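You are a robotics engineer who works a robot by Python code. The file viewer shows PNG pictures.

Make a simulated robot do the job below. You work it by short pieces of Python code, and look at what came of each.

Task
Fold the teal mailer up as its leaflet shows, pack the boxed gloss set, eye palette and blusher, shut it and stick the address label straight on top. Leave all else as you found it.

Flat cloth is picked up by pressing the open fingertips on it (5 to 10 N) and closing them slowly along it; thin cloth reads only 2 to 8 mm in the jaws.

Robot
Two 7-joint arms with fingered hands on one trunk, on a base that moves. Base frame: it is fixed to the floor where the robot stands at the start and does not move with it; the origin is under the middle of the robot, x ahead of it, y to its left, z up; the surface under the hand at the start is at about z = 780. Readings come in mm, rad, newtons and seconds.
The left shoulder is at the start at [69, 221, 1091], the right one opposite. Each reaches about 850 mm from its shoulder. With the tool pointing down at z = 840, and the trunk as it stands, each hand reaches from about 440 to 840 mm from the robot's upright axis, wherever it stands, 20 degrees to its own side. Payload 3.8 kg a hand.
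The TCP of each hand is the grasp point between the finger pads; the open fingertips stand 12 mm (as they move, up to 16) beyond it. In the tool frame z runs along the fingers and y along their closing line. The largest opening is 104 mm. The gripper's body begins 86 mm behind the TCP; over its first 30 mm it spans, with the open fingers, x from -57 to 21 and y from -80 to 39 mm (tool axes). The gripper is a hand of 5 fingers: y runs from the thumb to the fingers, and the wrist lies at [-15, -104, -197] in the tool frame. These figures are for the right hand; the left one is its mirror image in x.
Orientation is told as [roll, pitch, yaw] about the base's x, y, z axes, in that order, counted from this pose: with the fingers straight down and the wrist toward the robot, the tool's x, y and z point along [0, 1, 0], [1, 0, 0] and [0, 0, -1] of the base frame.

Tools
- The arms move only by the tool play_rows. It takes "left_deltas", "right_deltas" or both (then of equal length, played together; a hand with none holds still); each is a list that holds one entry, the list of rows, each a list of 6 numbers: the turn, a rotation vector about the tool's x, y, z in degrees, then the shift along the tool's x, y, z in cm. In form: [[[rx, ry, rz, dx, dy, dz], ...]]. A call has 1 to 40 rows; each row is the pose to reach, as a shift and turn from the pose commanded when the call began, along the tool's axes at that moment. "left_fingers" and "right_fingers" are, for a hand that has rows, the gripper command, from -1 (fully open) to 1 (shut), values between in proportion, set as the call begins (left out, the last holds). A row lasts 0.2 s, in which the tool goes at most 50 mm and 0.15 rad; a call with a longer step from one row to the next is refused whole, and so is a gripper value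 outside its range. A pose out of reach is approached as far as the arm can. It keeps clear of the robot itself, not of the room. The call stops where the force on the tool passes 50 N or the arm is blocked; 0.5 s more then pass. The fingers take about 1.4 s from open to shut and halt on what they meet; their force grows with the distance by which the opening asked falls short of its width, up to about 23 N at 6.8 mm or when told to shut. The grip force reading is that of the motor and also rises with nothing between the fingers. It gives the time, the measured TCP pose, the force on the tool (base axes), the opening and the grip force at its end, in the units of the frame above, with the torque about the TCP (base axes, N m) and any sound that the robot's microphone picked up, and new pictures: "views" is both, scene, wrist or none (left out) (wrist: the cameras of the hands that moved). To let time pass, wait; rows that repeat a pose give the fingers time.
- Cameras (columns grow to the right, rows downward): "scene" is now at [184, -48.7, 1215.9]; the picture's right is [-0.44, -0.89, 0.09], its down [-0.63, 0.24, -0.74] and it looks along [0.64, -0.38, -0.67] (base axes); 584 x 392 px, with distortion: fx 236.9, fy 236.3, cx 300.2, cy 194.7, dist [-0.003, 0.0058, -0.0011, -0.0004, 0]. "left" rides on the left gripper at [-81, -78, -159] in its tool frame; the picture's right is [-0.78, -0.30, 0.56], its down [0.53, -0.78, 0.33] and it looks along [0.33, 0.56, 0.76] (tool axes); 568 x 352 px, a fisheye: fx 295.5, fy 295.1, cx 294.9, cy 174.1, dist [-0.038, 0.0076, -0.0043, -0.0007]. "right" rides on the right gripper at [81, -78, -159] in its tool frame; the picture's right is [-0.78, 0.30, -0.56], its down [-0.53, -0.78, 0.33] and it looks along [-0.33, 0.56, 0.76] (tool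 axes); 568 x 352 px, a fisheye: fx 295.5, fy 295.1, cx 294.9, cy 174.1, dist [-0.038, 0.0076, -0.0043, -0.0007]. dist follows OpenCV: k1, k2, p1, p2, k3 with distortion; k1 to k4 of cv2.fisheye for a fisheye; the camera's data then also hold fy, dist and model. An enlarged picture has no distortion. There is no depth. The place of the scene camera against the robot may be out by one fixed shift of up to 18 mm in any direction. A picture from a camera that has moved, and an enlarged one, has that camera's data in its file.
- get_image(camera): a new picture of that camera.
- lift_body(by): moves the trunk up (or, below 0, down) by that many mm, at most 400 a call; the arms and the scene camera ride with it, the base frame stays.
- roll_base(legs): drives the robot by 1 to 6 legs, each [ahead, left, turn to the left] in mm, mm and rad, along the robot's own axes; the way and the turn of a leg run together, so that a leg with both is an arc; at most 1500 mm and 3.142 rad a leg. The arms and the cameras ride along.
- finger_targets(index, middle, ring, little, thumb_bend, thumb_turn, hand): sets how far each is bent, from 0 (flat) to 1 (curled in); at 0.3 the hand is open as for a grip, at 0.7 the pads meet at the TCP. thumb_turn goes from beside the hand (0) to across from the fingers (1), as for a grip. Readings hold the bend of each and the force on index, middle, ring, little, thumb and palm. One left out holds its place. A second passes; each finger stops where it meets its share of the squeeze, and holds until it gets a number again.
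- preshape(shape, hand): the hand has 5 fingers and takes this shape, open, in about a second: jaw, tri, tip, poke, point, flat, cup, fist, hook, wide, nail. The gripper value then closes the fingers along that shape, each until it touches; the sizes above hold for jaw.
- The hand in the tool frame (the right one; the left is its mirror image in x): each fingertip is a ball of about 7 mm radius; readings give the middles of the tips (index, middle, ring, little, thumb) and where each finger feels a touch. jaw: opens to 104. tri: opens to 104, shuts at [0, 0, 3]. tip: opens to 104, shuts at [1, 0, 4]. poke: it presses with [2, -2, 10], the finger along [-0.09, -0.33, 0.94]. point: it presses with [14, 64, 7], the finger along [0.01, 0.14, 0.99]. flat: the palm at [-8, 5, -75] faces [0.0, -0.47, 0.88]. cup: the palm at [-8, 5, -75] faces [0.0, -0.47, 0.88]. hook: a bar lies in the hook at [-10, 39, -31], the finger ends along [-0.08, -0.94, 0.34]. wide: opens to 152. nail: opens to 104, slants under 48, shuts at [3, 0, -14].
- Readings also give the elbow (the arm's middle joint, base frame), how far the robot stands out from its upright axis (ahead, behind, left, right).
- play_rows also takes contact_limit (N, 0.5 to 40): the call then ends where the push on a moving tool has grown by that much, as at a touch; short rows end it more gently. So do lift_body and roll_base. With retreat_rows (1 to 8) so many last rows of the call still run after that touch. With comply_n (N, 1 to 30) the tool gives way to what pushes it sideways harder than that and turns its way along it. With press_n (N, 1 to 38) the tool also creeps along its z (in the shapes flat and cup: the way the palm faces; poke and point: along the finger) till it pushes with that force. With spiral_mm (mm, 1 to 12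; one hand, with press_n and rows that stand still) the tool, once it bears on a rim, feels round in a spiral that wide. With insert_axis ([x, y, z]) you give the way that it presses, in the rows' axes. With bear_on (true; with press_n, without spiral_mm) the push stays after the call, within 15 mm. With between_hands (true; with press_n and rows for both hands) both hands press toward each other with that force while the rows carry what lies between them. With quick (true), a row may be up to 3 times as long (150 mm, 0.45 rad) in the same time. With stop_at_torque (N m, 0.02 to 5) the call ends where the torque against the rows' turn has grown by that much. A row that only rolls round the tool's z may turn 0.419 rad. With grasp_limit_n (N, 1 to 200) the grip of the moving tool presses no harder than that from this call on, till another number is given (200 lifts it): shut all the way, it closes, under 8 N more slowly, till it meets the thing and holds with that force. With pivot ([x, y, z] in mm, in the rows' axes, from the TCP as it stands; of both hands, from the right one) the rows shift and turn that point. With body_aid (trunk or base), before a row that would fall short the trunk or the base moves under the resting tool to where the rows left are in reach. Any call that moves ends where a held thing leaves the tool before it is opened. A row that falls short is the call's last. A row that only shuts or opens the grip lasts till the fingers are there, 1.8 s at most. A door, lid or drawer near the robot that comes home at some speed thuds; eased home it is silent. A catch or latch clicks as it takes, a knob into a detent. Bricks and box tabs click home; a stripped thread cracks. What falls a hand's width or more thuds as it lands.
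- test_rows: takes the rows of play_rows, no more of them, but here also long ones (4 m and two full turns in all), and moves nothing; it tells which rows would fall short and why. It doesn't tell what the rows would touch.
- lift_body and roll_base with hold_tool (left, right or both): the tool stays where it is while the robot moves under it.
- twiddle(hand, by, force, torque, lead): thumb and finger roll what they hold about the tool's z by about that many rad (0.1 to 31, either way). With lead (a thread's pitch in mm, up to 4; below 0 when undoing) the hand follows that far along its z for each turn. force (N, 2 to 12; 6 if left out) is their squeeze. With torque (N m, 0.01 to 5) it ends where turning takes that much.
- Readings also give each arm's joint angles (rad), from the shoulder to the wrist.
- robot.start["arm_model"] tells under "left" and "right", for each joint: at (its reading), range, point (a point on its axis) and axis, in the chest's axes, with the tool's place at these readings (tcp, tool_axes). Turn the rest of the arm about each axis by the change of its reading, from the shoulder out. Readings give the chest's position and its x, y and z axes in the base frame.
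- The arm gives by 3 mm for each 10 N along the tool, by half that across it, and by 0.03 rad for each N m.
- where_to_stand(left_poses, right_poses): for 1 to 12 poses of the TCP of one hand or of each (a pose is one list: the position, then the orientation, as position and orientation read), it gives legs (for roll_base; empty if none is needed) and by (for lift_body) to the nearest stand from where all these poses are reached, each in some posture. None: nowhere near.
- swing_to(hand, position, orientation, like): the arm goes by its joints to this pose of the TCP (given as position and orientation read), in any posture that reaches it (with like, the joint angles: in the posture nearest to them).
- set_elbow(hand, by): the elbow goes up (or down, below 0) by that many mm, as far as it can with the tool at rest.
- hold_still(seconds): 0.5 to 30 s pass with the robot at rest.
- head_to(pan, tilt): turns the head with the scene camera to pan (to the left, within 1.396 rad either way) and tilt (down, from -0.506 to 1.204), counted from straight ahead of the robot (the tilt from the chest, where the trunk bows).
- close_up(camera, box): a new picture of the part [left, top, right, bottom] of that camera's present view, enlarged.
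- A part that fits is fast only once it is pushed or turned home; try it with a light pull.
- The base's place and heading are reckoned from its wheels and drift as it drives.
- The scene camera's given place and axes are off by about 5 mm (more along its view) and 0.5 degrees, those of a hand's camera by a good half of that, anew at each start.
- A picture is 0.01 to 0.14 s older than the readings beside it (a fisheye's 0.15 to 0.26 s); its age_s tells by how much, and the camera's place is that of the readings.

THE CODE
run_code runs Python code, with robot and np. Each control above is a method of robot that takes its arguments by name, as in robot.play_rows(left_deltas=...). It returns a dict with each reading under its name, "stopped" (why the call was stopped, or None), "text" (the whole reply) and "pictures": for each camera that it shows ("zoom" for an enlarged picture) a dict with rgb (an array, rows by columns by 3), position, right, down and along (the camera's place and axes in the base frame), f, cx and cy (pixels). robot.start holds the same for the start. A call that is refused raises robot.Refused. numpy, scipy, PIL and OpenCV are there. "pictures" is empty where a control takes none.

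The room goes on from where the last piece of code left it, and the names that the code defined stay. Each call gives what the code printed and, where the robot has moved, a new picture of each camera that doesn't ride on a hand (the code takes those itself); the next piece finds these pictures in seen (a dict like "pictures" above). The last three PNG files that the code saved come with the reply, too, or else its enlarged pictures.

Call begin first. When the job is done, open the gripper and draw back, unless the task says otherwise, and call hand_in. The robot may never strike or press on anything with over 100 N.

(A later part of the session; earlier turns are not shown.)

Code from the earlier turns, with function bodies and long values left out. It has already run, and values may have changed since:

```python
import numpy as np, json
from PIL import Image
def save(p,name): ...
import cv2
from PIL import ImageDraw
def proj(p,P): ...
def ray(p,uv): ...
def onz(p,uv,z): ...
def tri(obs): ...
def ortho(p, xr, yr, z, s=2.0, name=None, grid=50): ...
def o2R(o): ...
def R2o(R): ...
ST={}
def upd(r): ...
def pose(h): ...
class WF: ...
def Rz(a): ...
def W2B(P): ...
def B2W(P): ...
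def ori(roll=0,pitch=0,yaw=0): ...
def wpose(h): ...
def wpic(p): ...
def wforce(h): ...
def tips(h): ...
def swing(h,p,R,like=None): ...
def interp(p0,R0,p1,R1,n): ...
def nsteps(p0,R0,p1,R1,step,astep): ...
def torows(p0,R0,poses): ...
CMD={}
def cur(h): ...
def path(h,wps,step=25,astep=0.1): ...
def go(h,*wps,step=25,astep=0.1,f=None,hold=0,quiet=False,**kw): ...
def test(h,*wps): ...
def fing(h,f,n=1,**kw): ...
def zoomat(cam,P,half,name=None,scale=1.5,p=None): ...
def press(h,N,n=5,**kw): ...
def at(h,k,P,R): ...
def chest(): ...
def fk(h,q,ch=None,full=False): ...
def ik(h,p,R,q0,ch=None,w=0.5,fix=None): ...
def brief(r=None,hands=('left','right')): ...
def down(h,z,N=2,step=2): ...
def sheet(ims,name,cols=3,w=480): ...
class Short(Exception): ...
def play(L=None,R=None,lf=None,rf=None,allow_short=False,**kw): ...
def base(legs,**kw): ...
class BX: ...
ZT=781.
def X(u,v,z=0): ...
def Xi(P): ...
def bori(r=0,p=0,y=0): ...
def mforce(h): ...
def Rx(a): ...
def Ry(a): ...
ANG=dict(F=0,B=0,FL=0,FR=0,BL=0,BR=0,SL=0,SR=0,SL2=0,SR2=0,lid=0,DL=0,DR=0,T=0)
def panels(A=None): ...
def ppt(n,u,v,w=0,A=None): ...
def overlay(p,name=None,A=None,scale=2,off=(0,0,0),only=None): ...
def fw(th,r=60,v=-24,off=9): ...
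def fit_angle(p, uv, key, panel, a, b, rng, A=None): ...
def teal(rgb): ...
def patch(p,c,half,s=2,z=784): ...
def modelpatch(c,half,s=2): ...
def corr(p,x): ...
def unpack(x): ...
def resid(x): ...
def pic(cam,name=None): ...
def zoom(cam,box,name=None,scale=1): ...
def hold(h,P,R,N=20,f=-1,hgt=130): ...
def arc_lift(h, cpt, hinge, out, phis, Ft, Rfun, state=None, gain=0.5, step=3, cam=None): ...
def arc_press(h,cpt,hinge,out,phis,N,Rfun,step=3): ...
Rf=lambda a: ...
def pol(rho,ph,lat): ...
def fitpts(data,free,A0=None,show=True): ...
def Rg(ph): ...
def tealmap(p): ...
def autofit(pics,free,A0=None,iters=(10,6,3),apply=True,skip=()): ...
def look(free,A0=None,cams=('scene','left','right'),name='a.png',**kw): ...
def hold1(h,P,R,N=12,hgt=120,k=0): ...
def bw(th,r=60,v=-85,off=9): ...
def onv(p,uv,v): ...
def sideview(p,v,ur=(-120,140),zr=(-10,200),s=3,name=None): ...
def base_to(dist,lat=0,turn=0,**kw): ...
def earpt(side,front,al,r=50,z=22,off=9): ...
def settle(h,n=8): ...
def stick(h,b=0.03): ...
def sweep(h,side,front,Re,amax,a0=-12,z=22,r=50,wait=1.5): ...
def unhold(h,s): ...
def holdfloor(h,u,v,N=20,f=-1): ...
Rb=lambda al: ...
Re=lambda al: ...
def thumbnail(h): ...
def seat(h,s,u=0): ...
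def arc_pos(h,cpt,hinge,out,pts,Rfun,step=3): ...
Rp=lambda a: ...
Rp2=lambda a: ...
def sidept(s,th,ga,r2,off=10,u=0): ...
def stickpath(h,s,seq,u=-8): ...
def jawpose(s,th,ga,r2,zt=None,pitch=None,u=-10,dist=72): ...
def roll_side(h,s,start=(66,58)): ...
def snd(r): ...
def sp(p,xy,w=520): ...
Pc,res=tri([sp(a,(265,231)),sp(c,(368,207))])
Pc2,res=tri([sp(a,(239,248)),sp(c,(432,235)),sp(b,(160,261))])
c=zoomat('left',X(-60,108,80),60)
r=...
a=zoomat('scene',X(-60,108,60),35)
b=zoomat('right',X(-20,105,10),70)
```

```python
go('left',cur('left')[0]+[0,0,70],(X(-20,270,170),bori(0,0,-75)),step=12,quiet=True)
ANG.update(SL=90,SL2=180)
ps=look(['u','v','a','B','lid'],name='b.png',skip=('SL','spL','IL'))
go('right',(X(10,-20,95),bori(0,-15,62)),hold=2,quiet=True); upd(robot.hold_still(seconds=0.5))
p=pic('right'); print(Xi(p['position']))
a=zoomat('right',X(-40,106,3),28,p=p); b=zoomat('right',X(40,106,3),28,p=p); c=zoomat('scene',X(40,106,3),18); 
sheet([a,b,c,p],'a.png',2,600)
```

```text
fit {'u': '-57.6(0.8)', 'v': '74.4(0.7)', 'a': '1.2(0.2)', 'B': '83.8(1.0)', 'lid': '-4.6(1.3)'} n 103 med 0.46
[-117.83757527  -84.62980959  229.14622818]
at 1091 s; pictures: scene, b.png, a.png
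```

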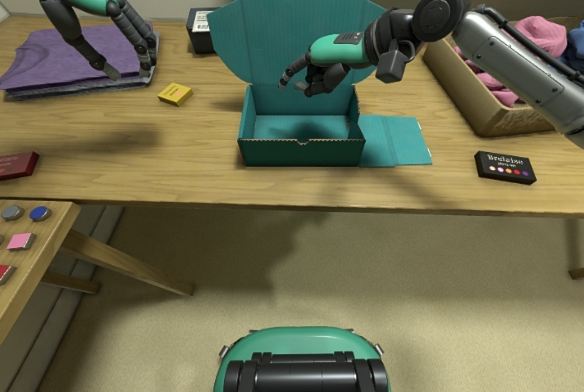

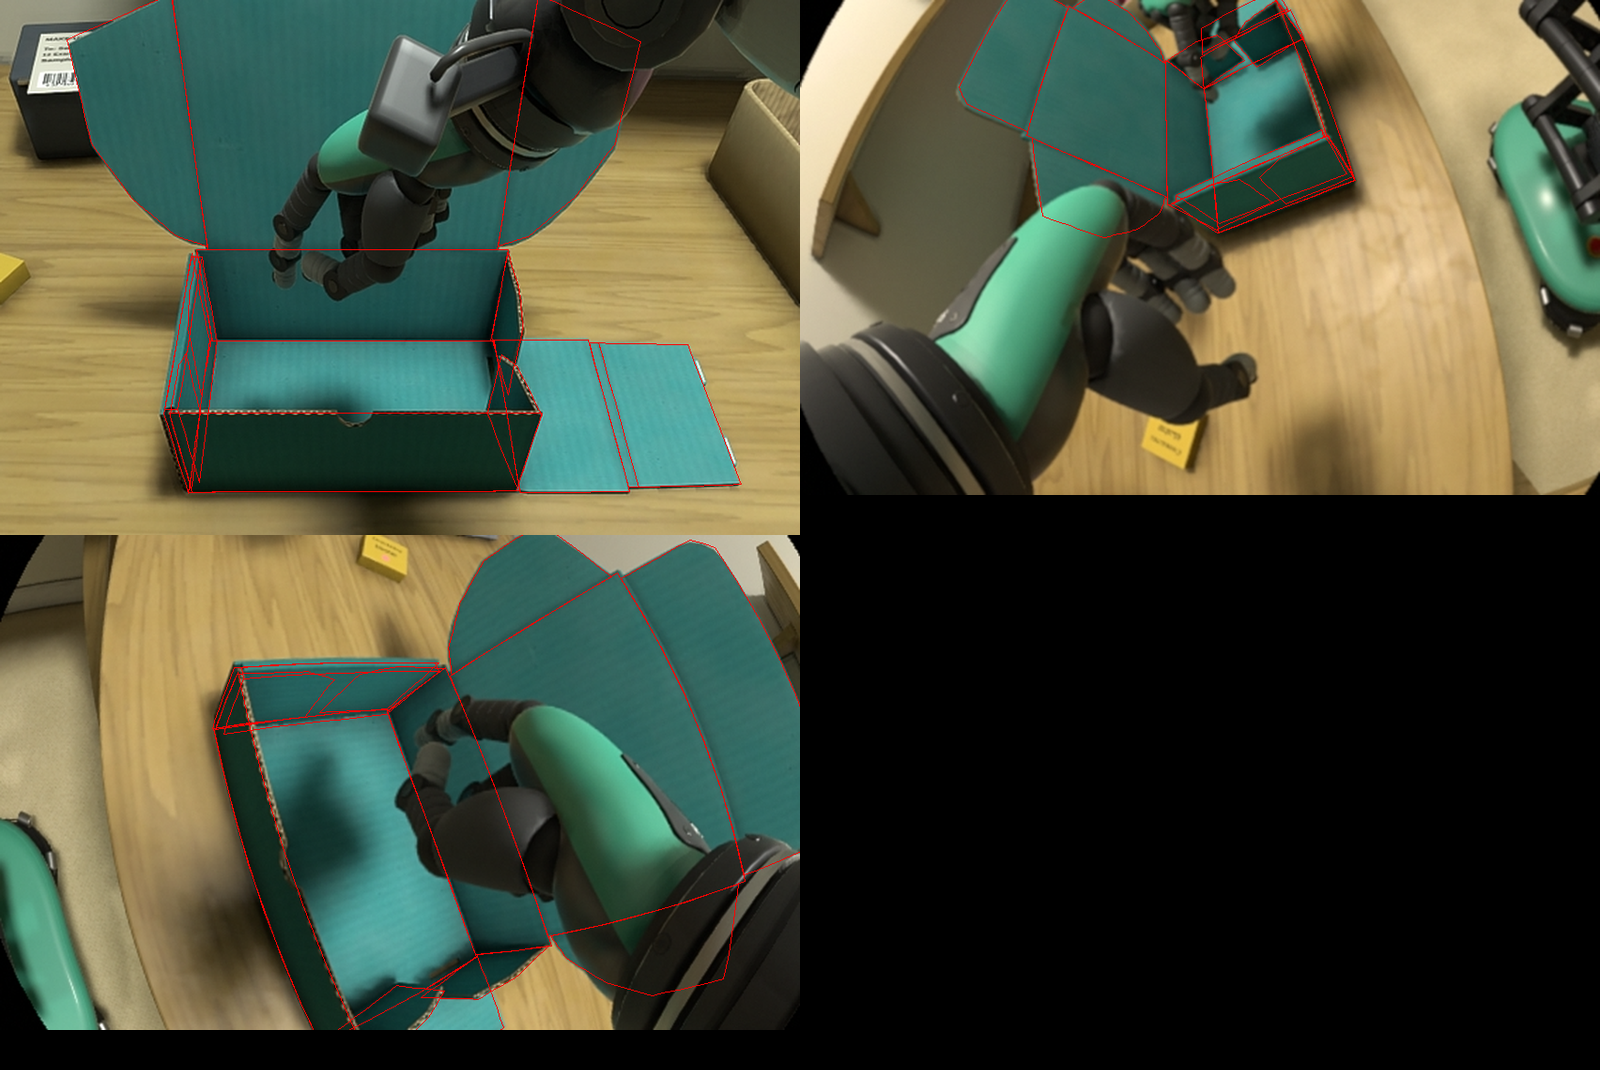

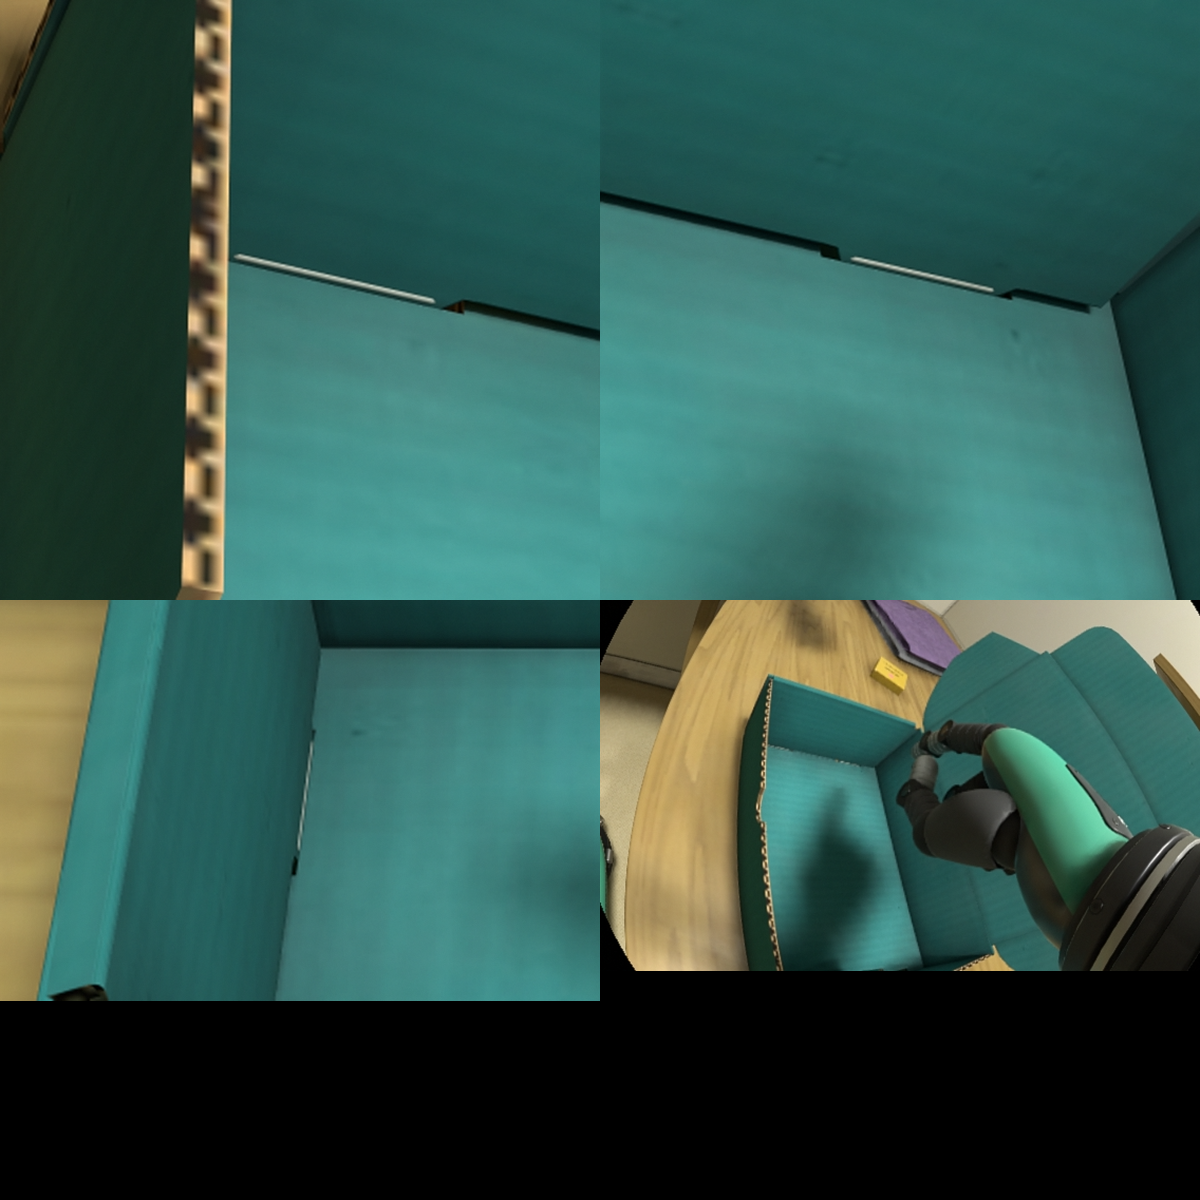

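```python
ps=look(None,name='a.png')
pic('scene'); sheet([pic('scene')],'b.png',1,1168)
```

```text
at 1091 s; pictures: a.png, b.png
```

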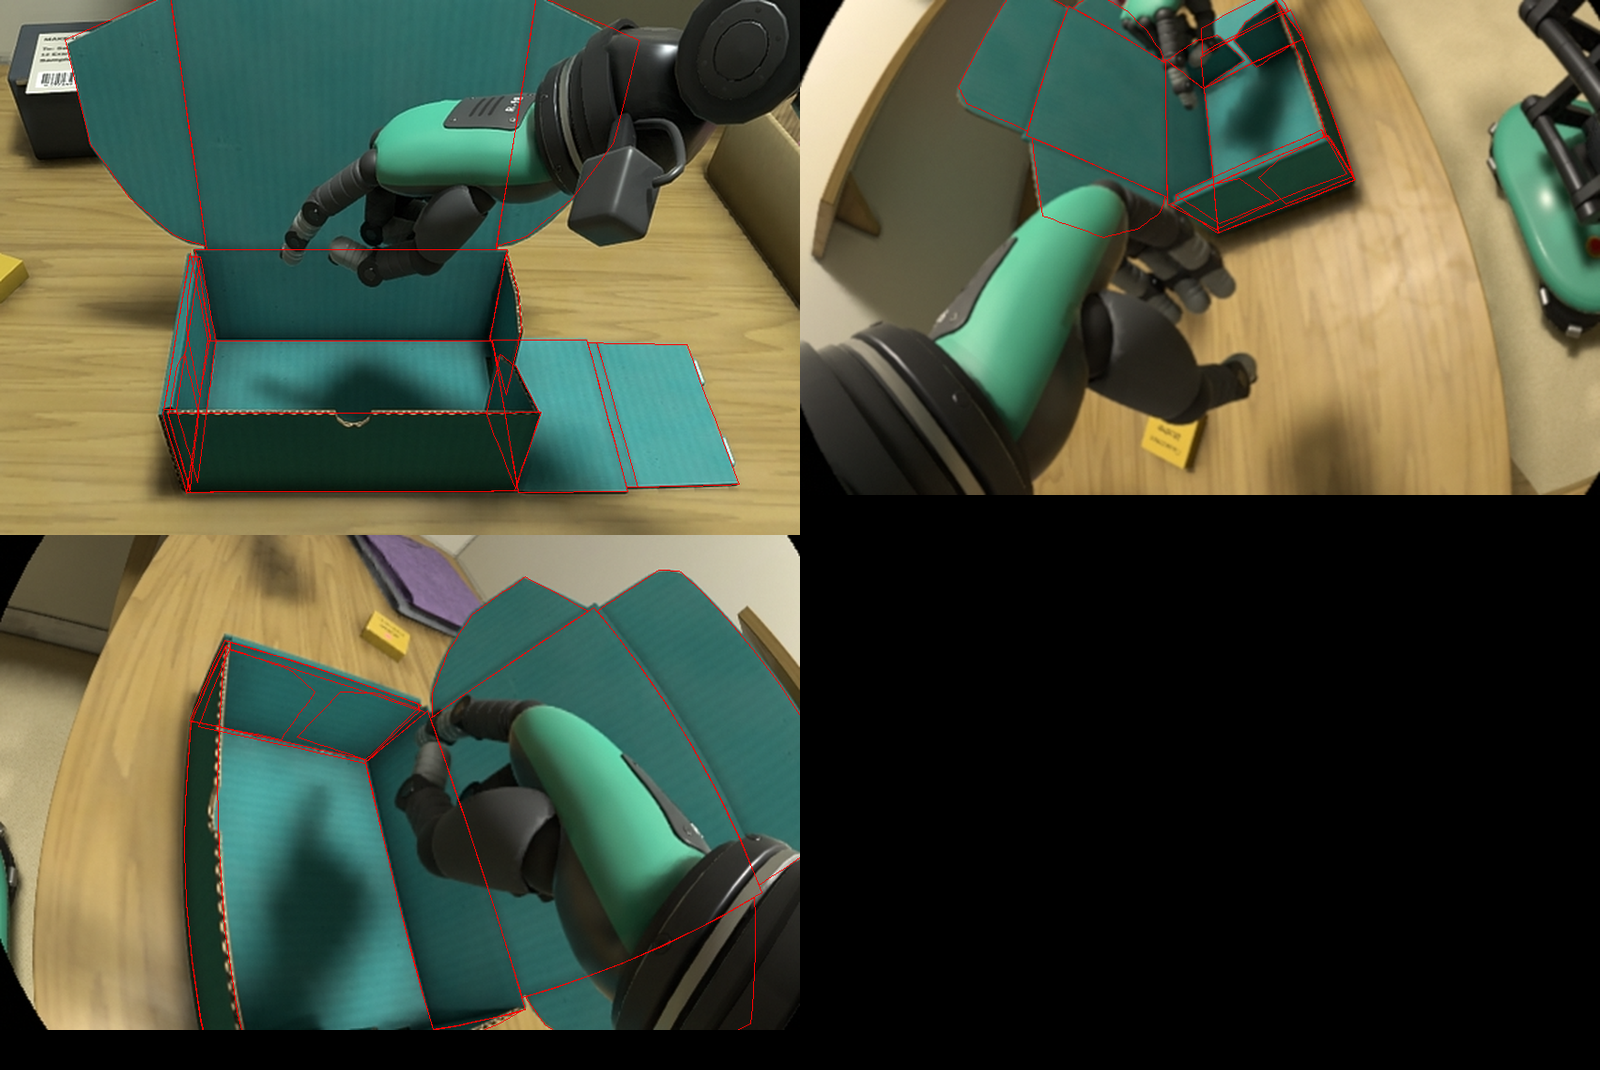

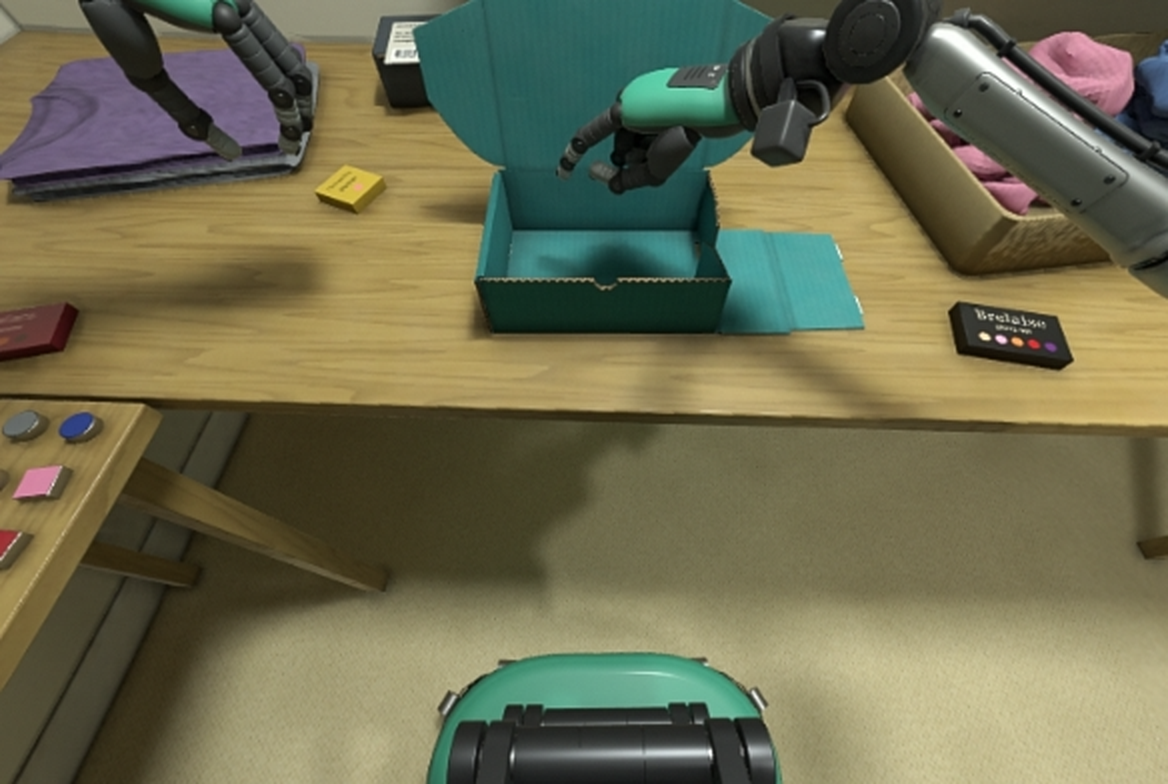

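```python
p=pic('scene')
for n,uv,z in [('basket foot corner',(957/2,272/2),0),('rim corner',(1008/2,218/2),100),('rim corner',(1008/2,218/2),120),('rim back',(856/2,88/2),100),('foot back',(848/2,122/2),0),('gloss',(957/2,302/2),20),('gloss',(1058/2,314/2),20),('gloss',(1072/2,358/2),20),('gloss',(968/2,344/2),20),('panel',(862/2,327/2),3),('panel',(834/2,235/2),3)]:
    print(n,z,np.round(Xi(onz(p,uv,ZT+z))))
print(ST['left_joint angles'] if 'left_joint angles' in ST else list(ST.keys()))
print(BX.u,BX.v,np.degrees(BX.a))
```

```text
basket foot corner 0 [   9. -398.    0.]
rim corner 100 [ -23. -365.  100.]
rim corner 120 [ -48. -339.  120.]
rim back 100 [ 200. -291.  100.]
foot back 0 [ 308. -358.    0.]
gloss 20 [ -53. -360.   20.]
gloss 20 [ -69. -455.   20.]
gloss 20 [-123. -441.   20.]
gloss 20 [-106. -349.   20.]
panel 3 [ -71. -265.    3.]
panel 3 [  67. -272.    3.]
[1.372, 0.934, -0.675, 1.459, 1.749, -1.648, -0.834]
-57.629698316529286 74.39631752232769 1.1705837596932471
at 1091 s; pictures: none, as the robot has not moved
```

```python
CMD.clear()
go('right',(X(-20,-60,150),bori(0,-10,62)),(X(-60,-200,200),bori(0,0,65)),step=15,quiet=True)
R=bori(0,0,-90)
go('left',(X(-15,110,130),R),f=0.0,step=20,hold=3,quiet=True,grasp_limit_n=8)
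r=go('left',(X(-15,110,50),R),step=8,hold=2,contact_limit=4)
print(np.round(Xi(tips('left')),1))
```

```text
t=1101 stop=
 left p=[-74.1 184.7 831.3] o=[  0.1   0.1 -88.8] F=[-0.3 -0.6 -0.3] open=51.7 ff=[0.0, 0.1, 0.0, 0.0, 0.1, 0.1]
[[-20.3  77.9  47.1]
 [ -3.3  77.8  46.7]
 [ 13.6  77.7  48.6]
 [ 28.5  75.8  62.2]
 [-14.8 144.9  47.2]]
at 1101 s; pictures: scene
```

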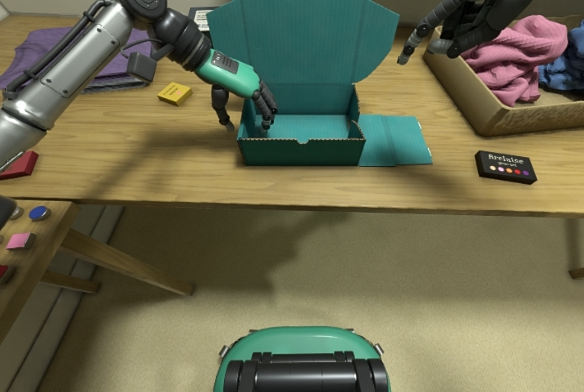

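```python
r=fing('left',1,6,grasp_limit_n=7); settle('left'); brief(r,('left',)); print(ST['left_finger forces'],np.round(Xi(tips('left')),1).tolist())
p0,R0=cur('left'); p0=p0.copy()
r=go('left',p0+np.array([0,150,0.]),step=6,hold=2)
BX.v+=150
ps=look(['u','v','a'],cams=('scene','right'),name='a.png')
```

```text
t=1104 stop=
 left p=[-74.1 184.7 831.4] o=[  0.1   0.1 -88.7] F=[ 0.6 -0.2  0.3] open=3.9 ff=[3.3, 2.4, 0.1, 1.3, 7.0, 0.0]
[3.3, 2.5, 0.1, 1.2, 7.2, 0.1] [[-20.1, 104.8, 46.0], [-3.3, 103.8, 45.9], [13.7, 102.5, 50.6], [28.7, 106.8, 62.4], [-14.3, 124.1, 47.8]]
t=1110 stop=
 left p=[-75.5 333.9 829.7] o=[  0.1   0.1 -88.7] F=[-0.1  0.2  1.6] open=5.1 ff=[3.8, 2.8, 0.1, 0.4, 6.9, 0.1]
fit {'u': '-49.4(0.6)', 'v': '226.8(0.4)', 'a': '5.7(0.2)'} n 121 med 0.46
at 1110 s; pictures: scene, a.png
```

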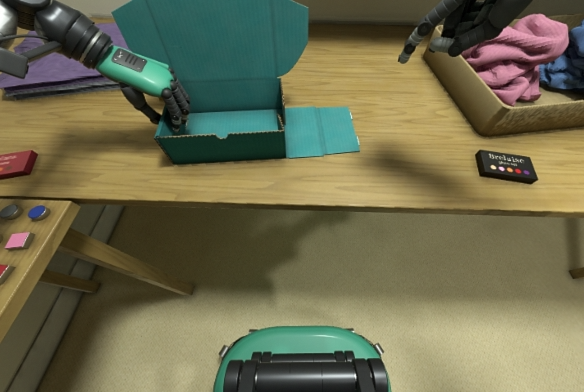

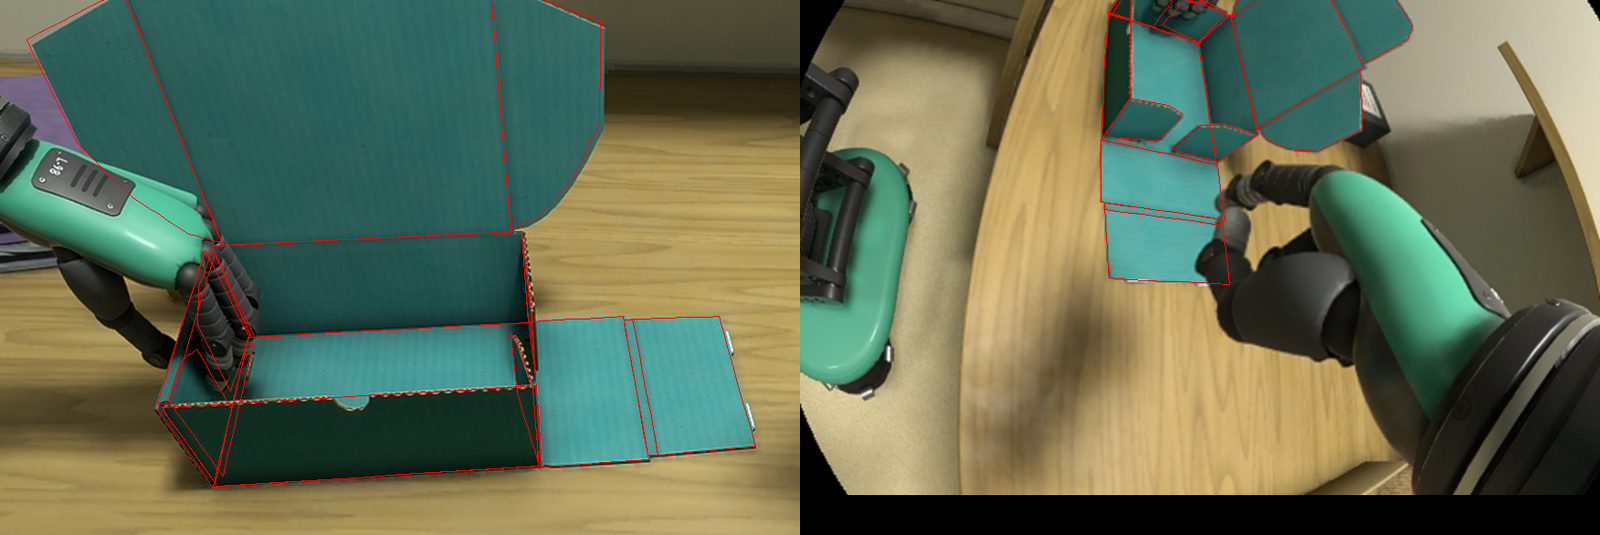

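```python
p0,R0=cur('left')
go('left',(p0.copy(),Rz(np.radians(-5))@R0),astep=0.02,hold=2,quiet=True)
fing('left',0.1,5); settle('left')
p0,R0=cur('left'); go('left',p0+[0,0,90],step=12,quiet=True)
go('left',(X(-40,230,180),bori(0,0,-70)),step=15,quiet=True)
BX.a=np.radians(1); BX.u=-58
ps=look(['u','v','a'],cams=('scene','right','left'),name='a.png')
p=pic('scene'); print('leg foot',np.round(onz(p,(385/2,585/2),0)), ST.get('stands out'), [k for k in ST if 'stand' in k or 'out' in k])
```

```text
fit {'u': '-48.5(0.5)', 'v': '228.4(0.3)', 'a': '5.4(0.2)'} n 182 med 0.52
leg foot [-268.  565.    0.] [601.0, 380.0, 548.0, 539.0] ['stands out', "left joints allow a turn about the tool's z of", "right joints allow a turn about the tool's z of", 'right hand out of reach, approached as far as the arm can']
at 1118 s; pictures: scene, a.png
```

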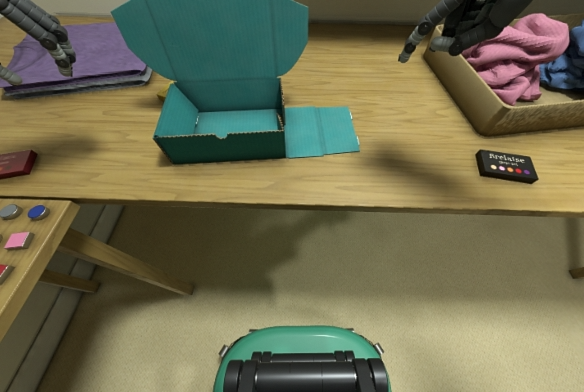

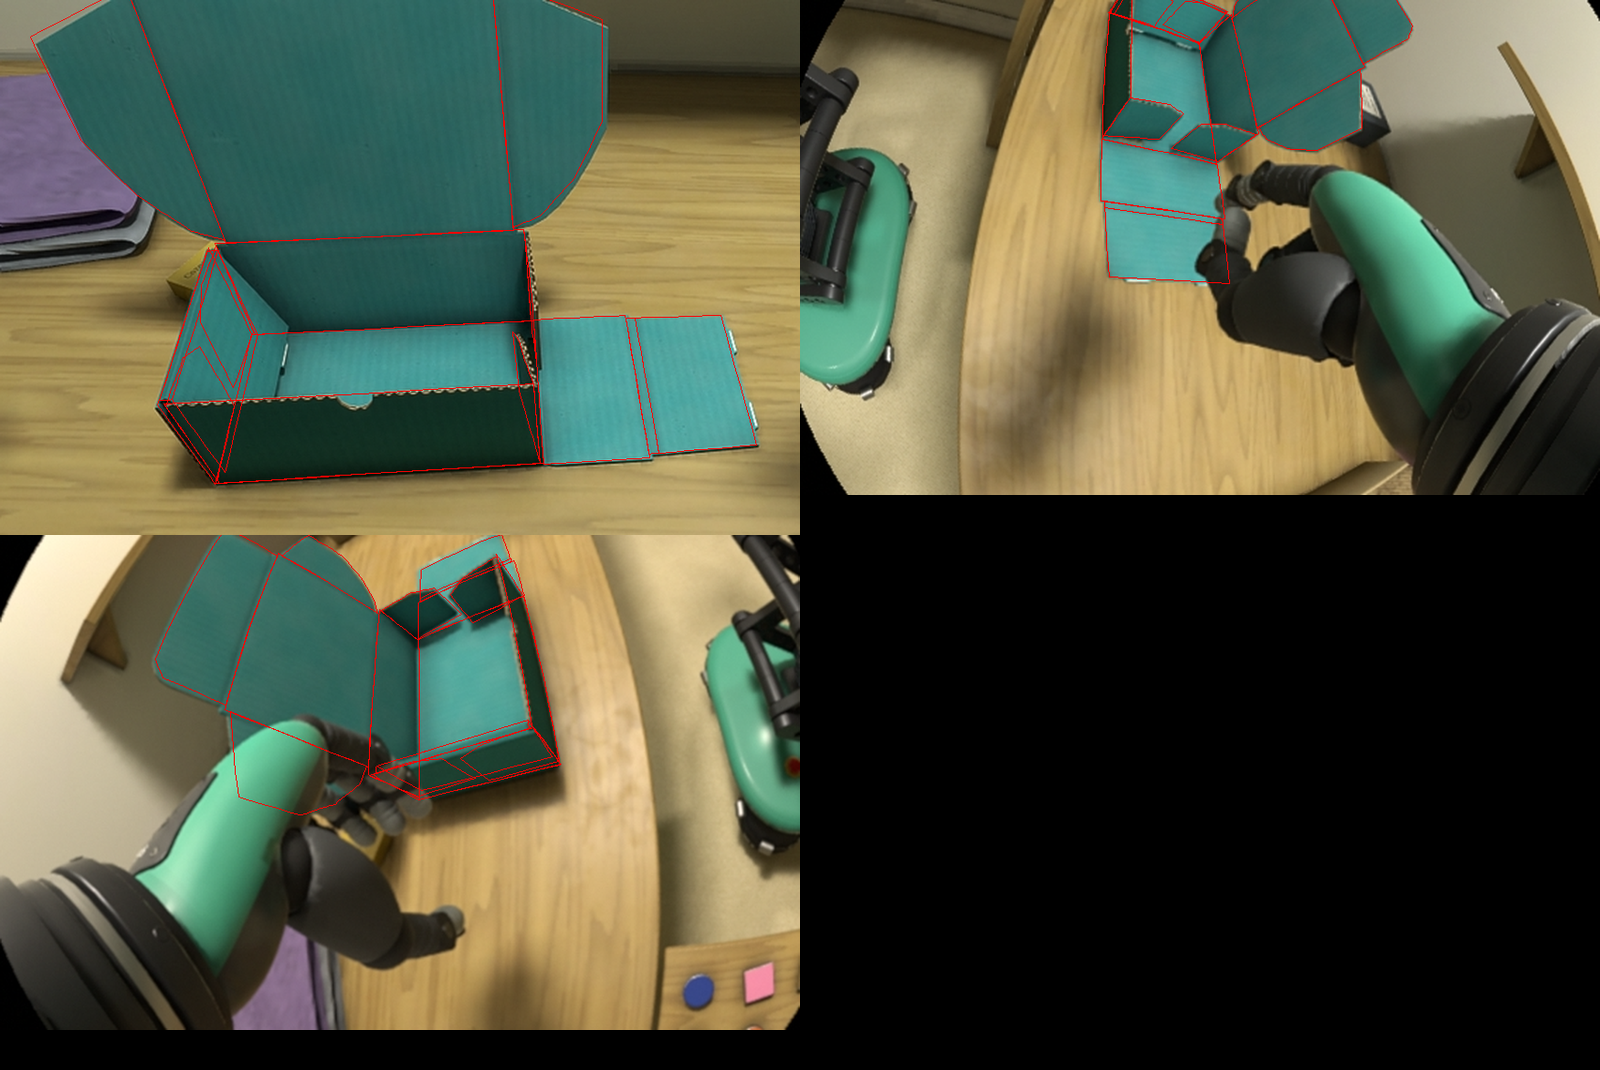

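```python
ps=look(['u','v','a','B','lid'],A0={'SL2':160},cams=('scene','right','left'),name=None)
go('right',(X(-20,-130,170),bori(0,-10,70)),step=20,quiet=True)
a=zoomat('right',X(0,105,20),70); b=zoomat('left',X(0,-105,10),60); c=zoomat('scene',X(0,100,30),40); d=zoomat('scene',X(0,-110,30),40)
sheet([a,b,c,d],'a.png',2,800)
```

```text
fit {'u': '-47.7(0.8)', 'v': '228.3(0.3)', 'a': '5.2(0.2)', 'B': '85.9(1.4)', 'lid': '-7.1(1.9)'} n 179 med 0.53
at 1121 s; pictures: scene, a.png
```

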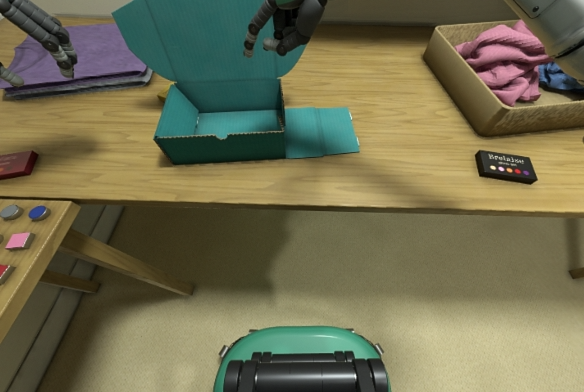

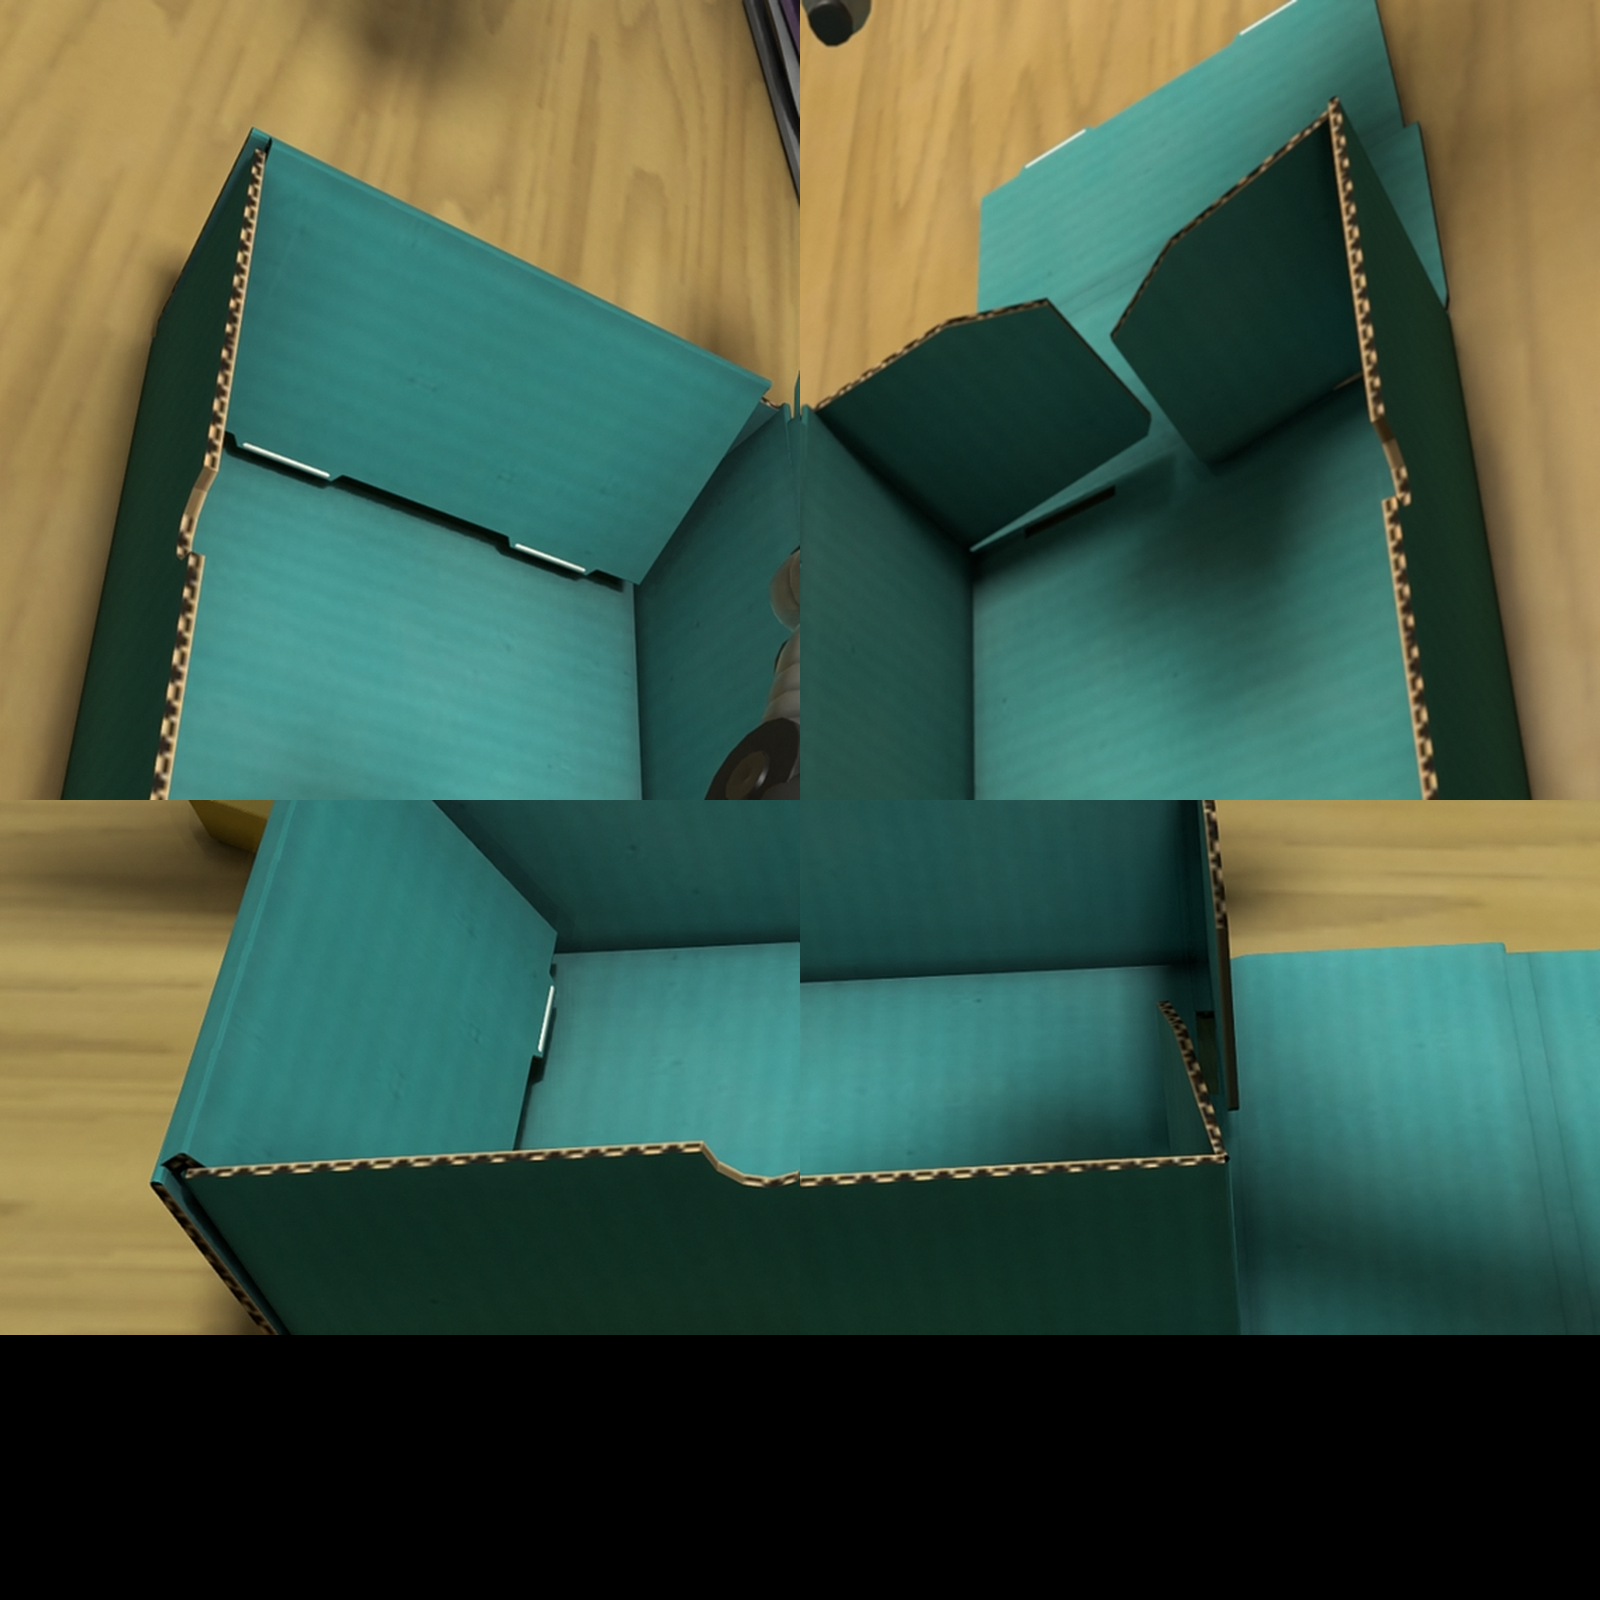

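```python
print([k for k in ST]); print(ST['text'])
sc=800/b['rgb'].shape[1]
for uv in [(1026-800,529),(1114-800,486),(1116-800,494),(1028-800,538),(970-800,550)]:
    print('slot R',np.round(Xi(onz(b,np.array(uv)/sc,ZT+2.8)),1))
sa=800/a['rgb'].shape[1]; s2=800/c['rgb'].shape[1]
for ua,uc in [((586,571),(552,986-800)),((516,546),(541,1050-800)),((639,584),(557,933-800)),((252,128),(152,1184-800)),((272,139),(190,1160-800))]:
    P,res=tri([(a,np.array(ua)/sa),(c,np.array(uc)/s2)]); print(np.round(Xi(P),1),np.round(res,1))
```

```text
['stopped', 'text', 'clock', 'left_position', 'left_orientation', 'left_wrist_force', 'left_ft_torque', 'left_opening', 'left_gripper_force', 'left_shape', 'left_bend', 'left_finger forces', 'left_fingertips', 'left_joint angles', 'left_elbow', 'right_position', 'right_orientation', 'right_wrist_force', 'right_ft_torque', 'right_opening', 'right_gripper_force', 'right_shape', 'right_bend', 'right_finger forces', 'right_fingertips', 'right_joint angles', 'right_elbow', 'trunk travel left (down, up)', 'robot x, y, heading', 'stands out', 'chest position', 'chest axes', 'head pan, tilt', "left joints allow a turn about the tool's z of", "right joints allow a turn about the tool's z of", 'left_mean force', 'right_mean force', 'stopped in row 10 (left hand)', 'left_touch', 'stopped in row 5 (left hand)', 'left_still pressing with', 'right_touch', 'right hand out of reach, approached as far as the arm can', 'stopped in row 6 (left hand)', 'stopped in row 6 (right hand)', 'stopped in row 7 (right hand)', 'stopped in row 9 (left hand)', 'stopped in row 8 (right hand)', 'stopped in row 7 (left hand)', 'stopped in row 8 (left hand)', 'right_still pressing with', 'stopped in row 9 (right hand)']
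clock: 1121.3
left_position: [657.4, 227.0, 961.1]
left_orientation: [0.006, -0.001, -1.369]
left_wrist_force: [-0.9, -0.3, -0.5]
left_ft_torque: [-0.01, -0.01, 0.03]
left_opening: 46.7
left_gripper_force: 0.3
left_shape: jaw
left_bend: [0.52, 0.52, 0.52, 0.52, 0.53, 1.0]
left_finger forces: [0.0, 0.0, 0.0, 0.1, 0.1, 0.0]
left_fingertips: [[-5.9, 30.9, 4.1], [11.2, 29.5, 3.6], [27.5, 31.1, -0.2], [43.3, 33.1, -12.2], [0.4, -31.2, 3.3]]
left_joint angles: [1.292, 1.18, -0.595, 1.447, 1.838, -1.634, -0.89]
left_elbow: [359.7, 402.1, 1021.3]
right_position: [623.3, -130.6, 951.7]
right_orientation: [0.001, -0.175, 1.065]
right_wrist_force: [0.0, 0.3, 0.1]
right_ft_torque: [0.0, -0.04, 0.01]
right_opening: 95.9
right_gripper_force: 0.0
right_shape: point
right_bend: [0.29, 1.0, 1.0, 1.0, 0.98, 0.87]
right_finger forces: [0.0, 0.0, 0.1, 0.0, 0.1, 0.0]
right_fingertips: [[12.8, 63.3, 0.2], [-9.9, -6.4, -57.2], [-24.7, -10.7, -62.3], [-36.9, -10.1, -66.9], [18.2, 30.8, -27.2]]
right_joint angles: [1.548, 0.476, -1.016, 1.497, 1.588, -1.206, -0.391]
right_elbow: [312.4, -425.5, 1007.8]
right joints allow a turn about the tool's z of: [3.316, -1.222]
trunk travel left (down, up): [-152.0, 304.0]
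robot x, y, heading: [51.2, -21.8, -0.233]
stands out: [642.0, 380.0, 548.0, 412.0]
chest position: [91.6, -31.3, 1074.7]
chest axes: [[0.9453, -0.2216, -0.2395], [0.2283, 0.9736, 0.0001], [0.2331, -0.0547, 0.9709]]
head pan, tilt: [0.0, 0.798]
slot R [  54.7 -110.9    2.8]
slot R [  23.8 -111.1    2.8]
slot R [  23.3 -107.6    2.8]
slot R [  54.  -107.     2.8]
slot R [  75.3 -113.4    2.8]
[49.9 79.9 13.1] [1.4 1.4]
[25.9 79.  13.6] [1.4 1.4]
[67.3 80.3 15.5] [1.5 1.5]
[-80.6 115.3  78.8] [1.2 1.2]
[-77.5 107.6  82.9] [2.4 2.4]
at 1121 s; pictures: none, as the robot has not moved
```

```python
go('right',(X(-60,-300,200),bori(0,0,60)),step=20,quiet=True)
go('left',(X(-80,150,200),bori(0,0,-45)),step=20,quiet=True)
r=base_to(600); CMD.clear()
ps=look(['u','v','a'],A0={'SL2':(65,92)},cams=('scene','right','left'),name='a.png')
test('left',(X(-60,205,150),bori(0,-30,-10)),(X(-40,200,95),bori(0,-58,0)))
```

```text
t=1127 stop=
 left p=[-171.7  517.9  981.7] o=[  0.   -0.1 -36.1] F=[ 0.6 -1.2  0.2] open=46.7 ff=[0.0, 0.0, 0.1, 0.1, 0.0, 0.0]
 right p=[-78.9  77.1 982.7] o=[ 0.1 -0.3 69.6] F=[-0.2 -0.5  0.2] open=95.9 ff=[0.0, 0.0, 0.1, 0.1, 0.0, 0.0]
base [-641.1  173.3    0. ] 4.93 [619.0, 381.0, 572.0, 507.0]
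fit {'u': '-48.7(0.5)', 'v': '228.1(0.5)', 'a': '4.8(0.2)'} n 189 med 0.85
every row is in reach
left fingertips at the last pose, as now bent (base frame): [[677.0, 189.0, 899.0], [680.0, 206.0, 898.0], [680.0, 223.0, 901.0], [673.0, 240.0, 909.0], [645.0, 200.0, 847.0]]
at 1127 s; pictures: scene, a.png
```

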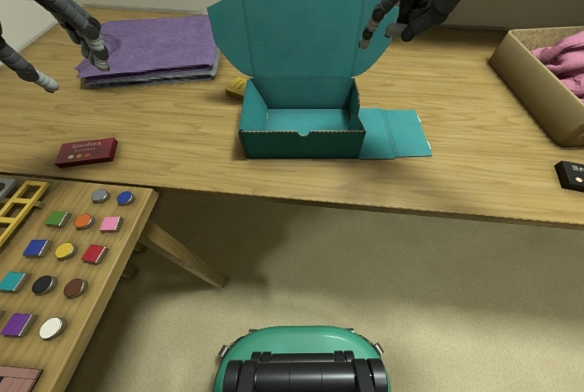

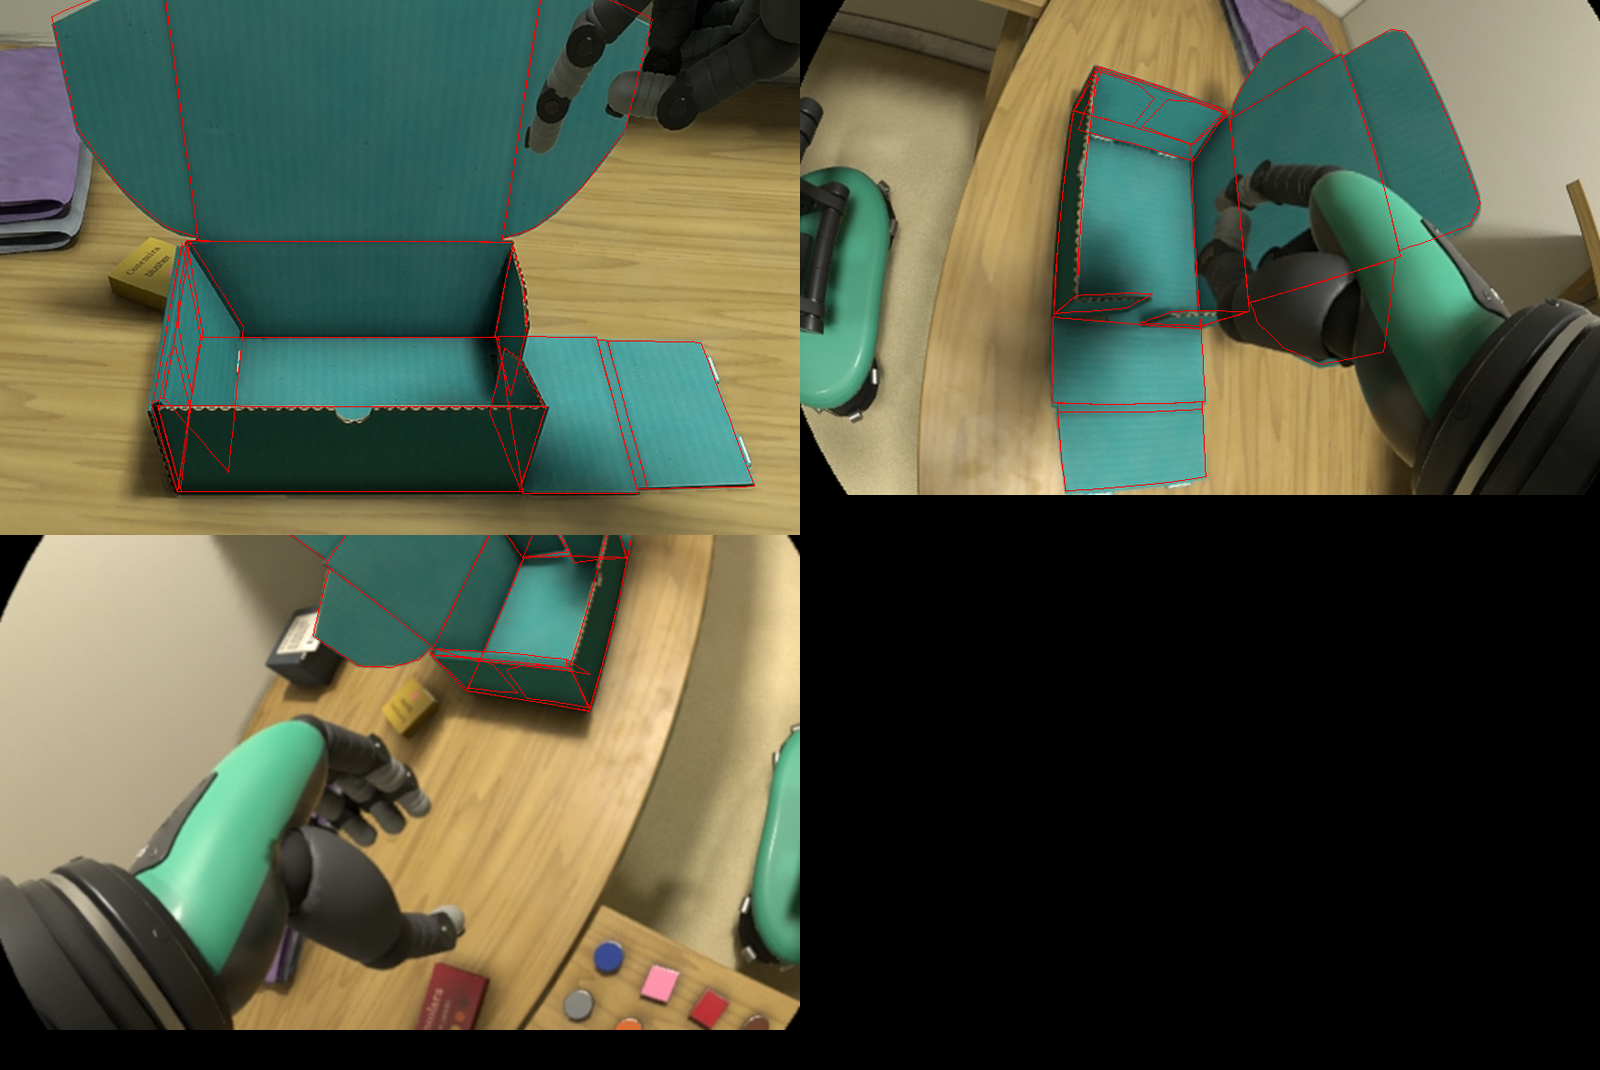

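```python
go('left',(X(-60,205,150),bori(0,-30,-10)),(X(-30,192,95),bori(0,-58,0)),step=15,hold=2)
p=pic('left'); print(np.round(Xi(p['position'])))
a=zoomat('left',X(-76,110,76),30,p=p)
def endview(p,u,vr=(95,125),zr=(62,90),s=25,name=None):
    sg=1 if vr[0]>0 else -1
    vs=np.arange(vr[1],vr[0],-1/s); zs=np.arange(zr[1],zr[0],-1/s); V,Z=np.meshgrid(vs,zs)
    P=np.stack([np.full_like(V,u),V,Z],-1)@Rz(BX.a).T+np.array([BX.u,BX.v,ZT]); uv=proj(p,P).astype(np.float32)
    im=np.asarray(p['rgb']).astype(np.float32); im=(255*(im/255)**0.7).astype(np.uint8)
    I=Image.fromarray(cv2.remap(im,uv[...,0],uv[...,1],cv2.INTER_CUBIC)); d=ImageDraw.Draw(I)
    for v in range(int(np.ceil(vr[0]/5))*5,int(vr[1]),5):
        d.text(((vr[1]-v)*s,2),str(v),fill=(255,255,0))
        for z in range(int(np.ceil(zr[0]/5))*5,int(zr[1]),5):
            d.ellipse([(vr[1]-v)*s-1,(zr[1]-z)*s-1,(vr[1]-v)*s+1,(zr[1]-z)*s+1],fill=(255,255,0)); d.text((2,(zr[1]-z)*s),str(z),fill=(255,255,0))
    if name: I.save(name)
    return I
b=zoomat('left',X(-76,105,40),100,p=p)
sheet([a,endview(a,-74),b,p],'a.png',2,800)
```

```text
t=1130 stop=
 left p=[-95.  417.5 874.7] o=[  0.1 -58.    4.9] F=[ 0.2 -0.8  0.8] open=46.7 ff=[0.0, 0.0, 0.1, 0.0, 0.0, 0.0]
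[-207.  110.  116.]
at 1130 s; pictures: scene, a.png
```

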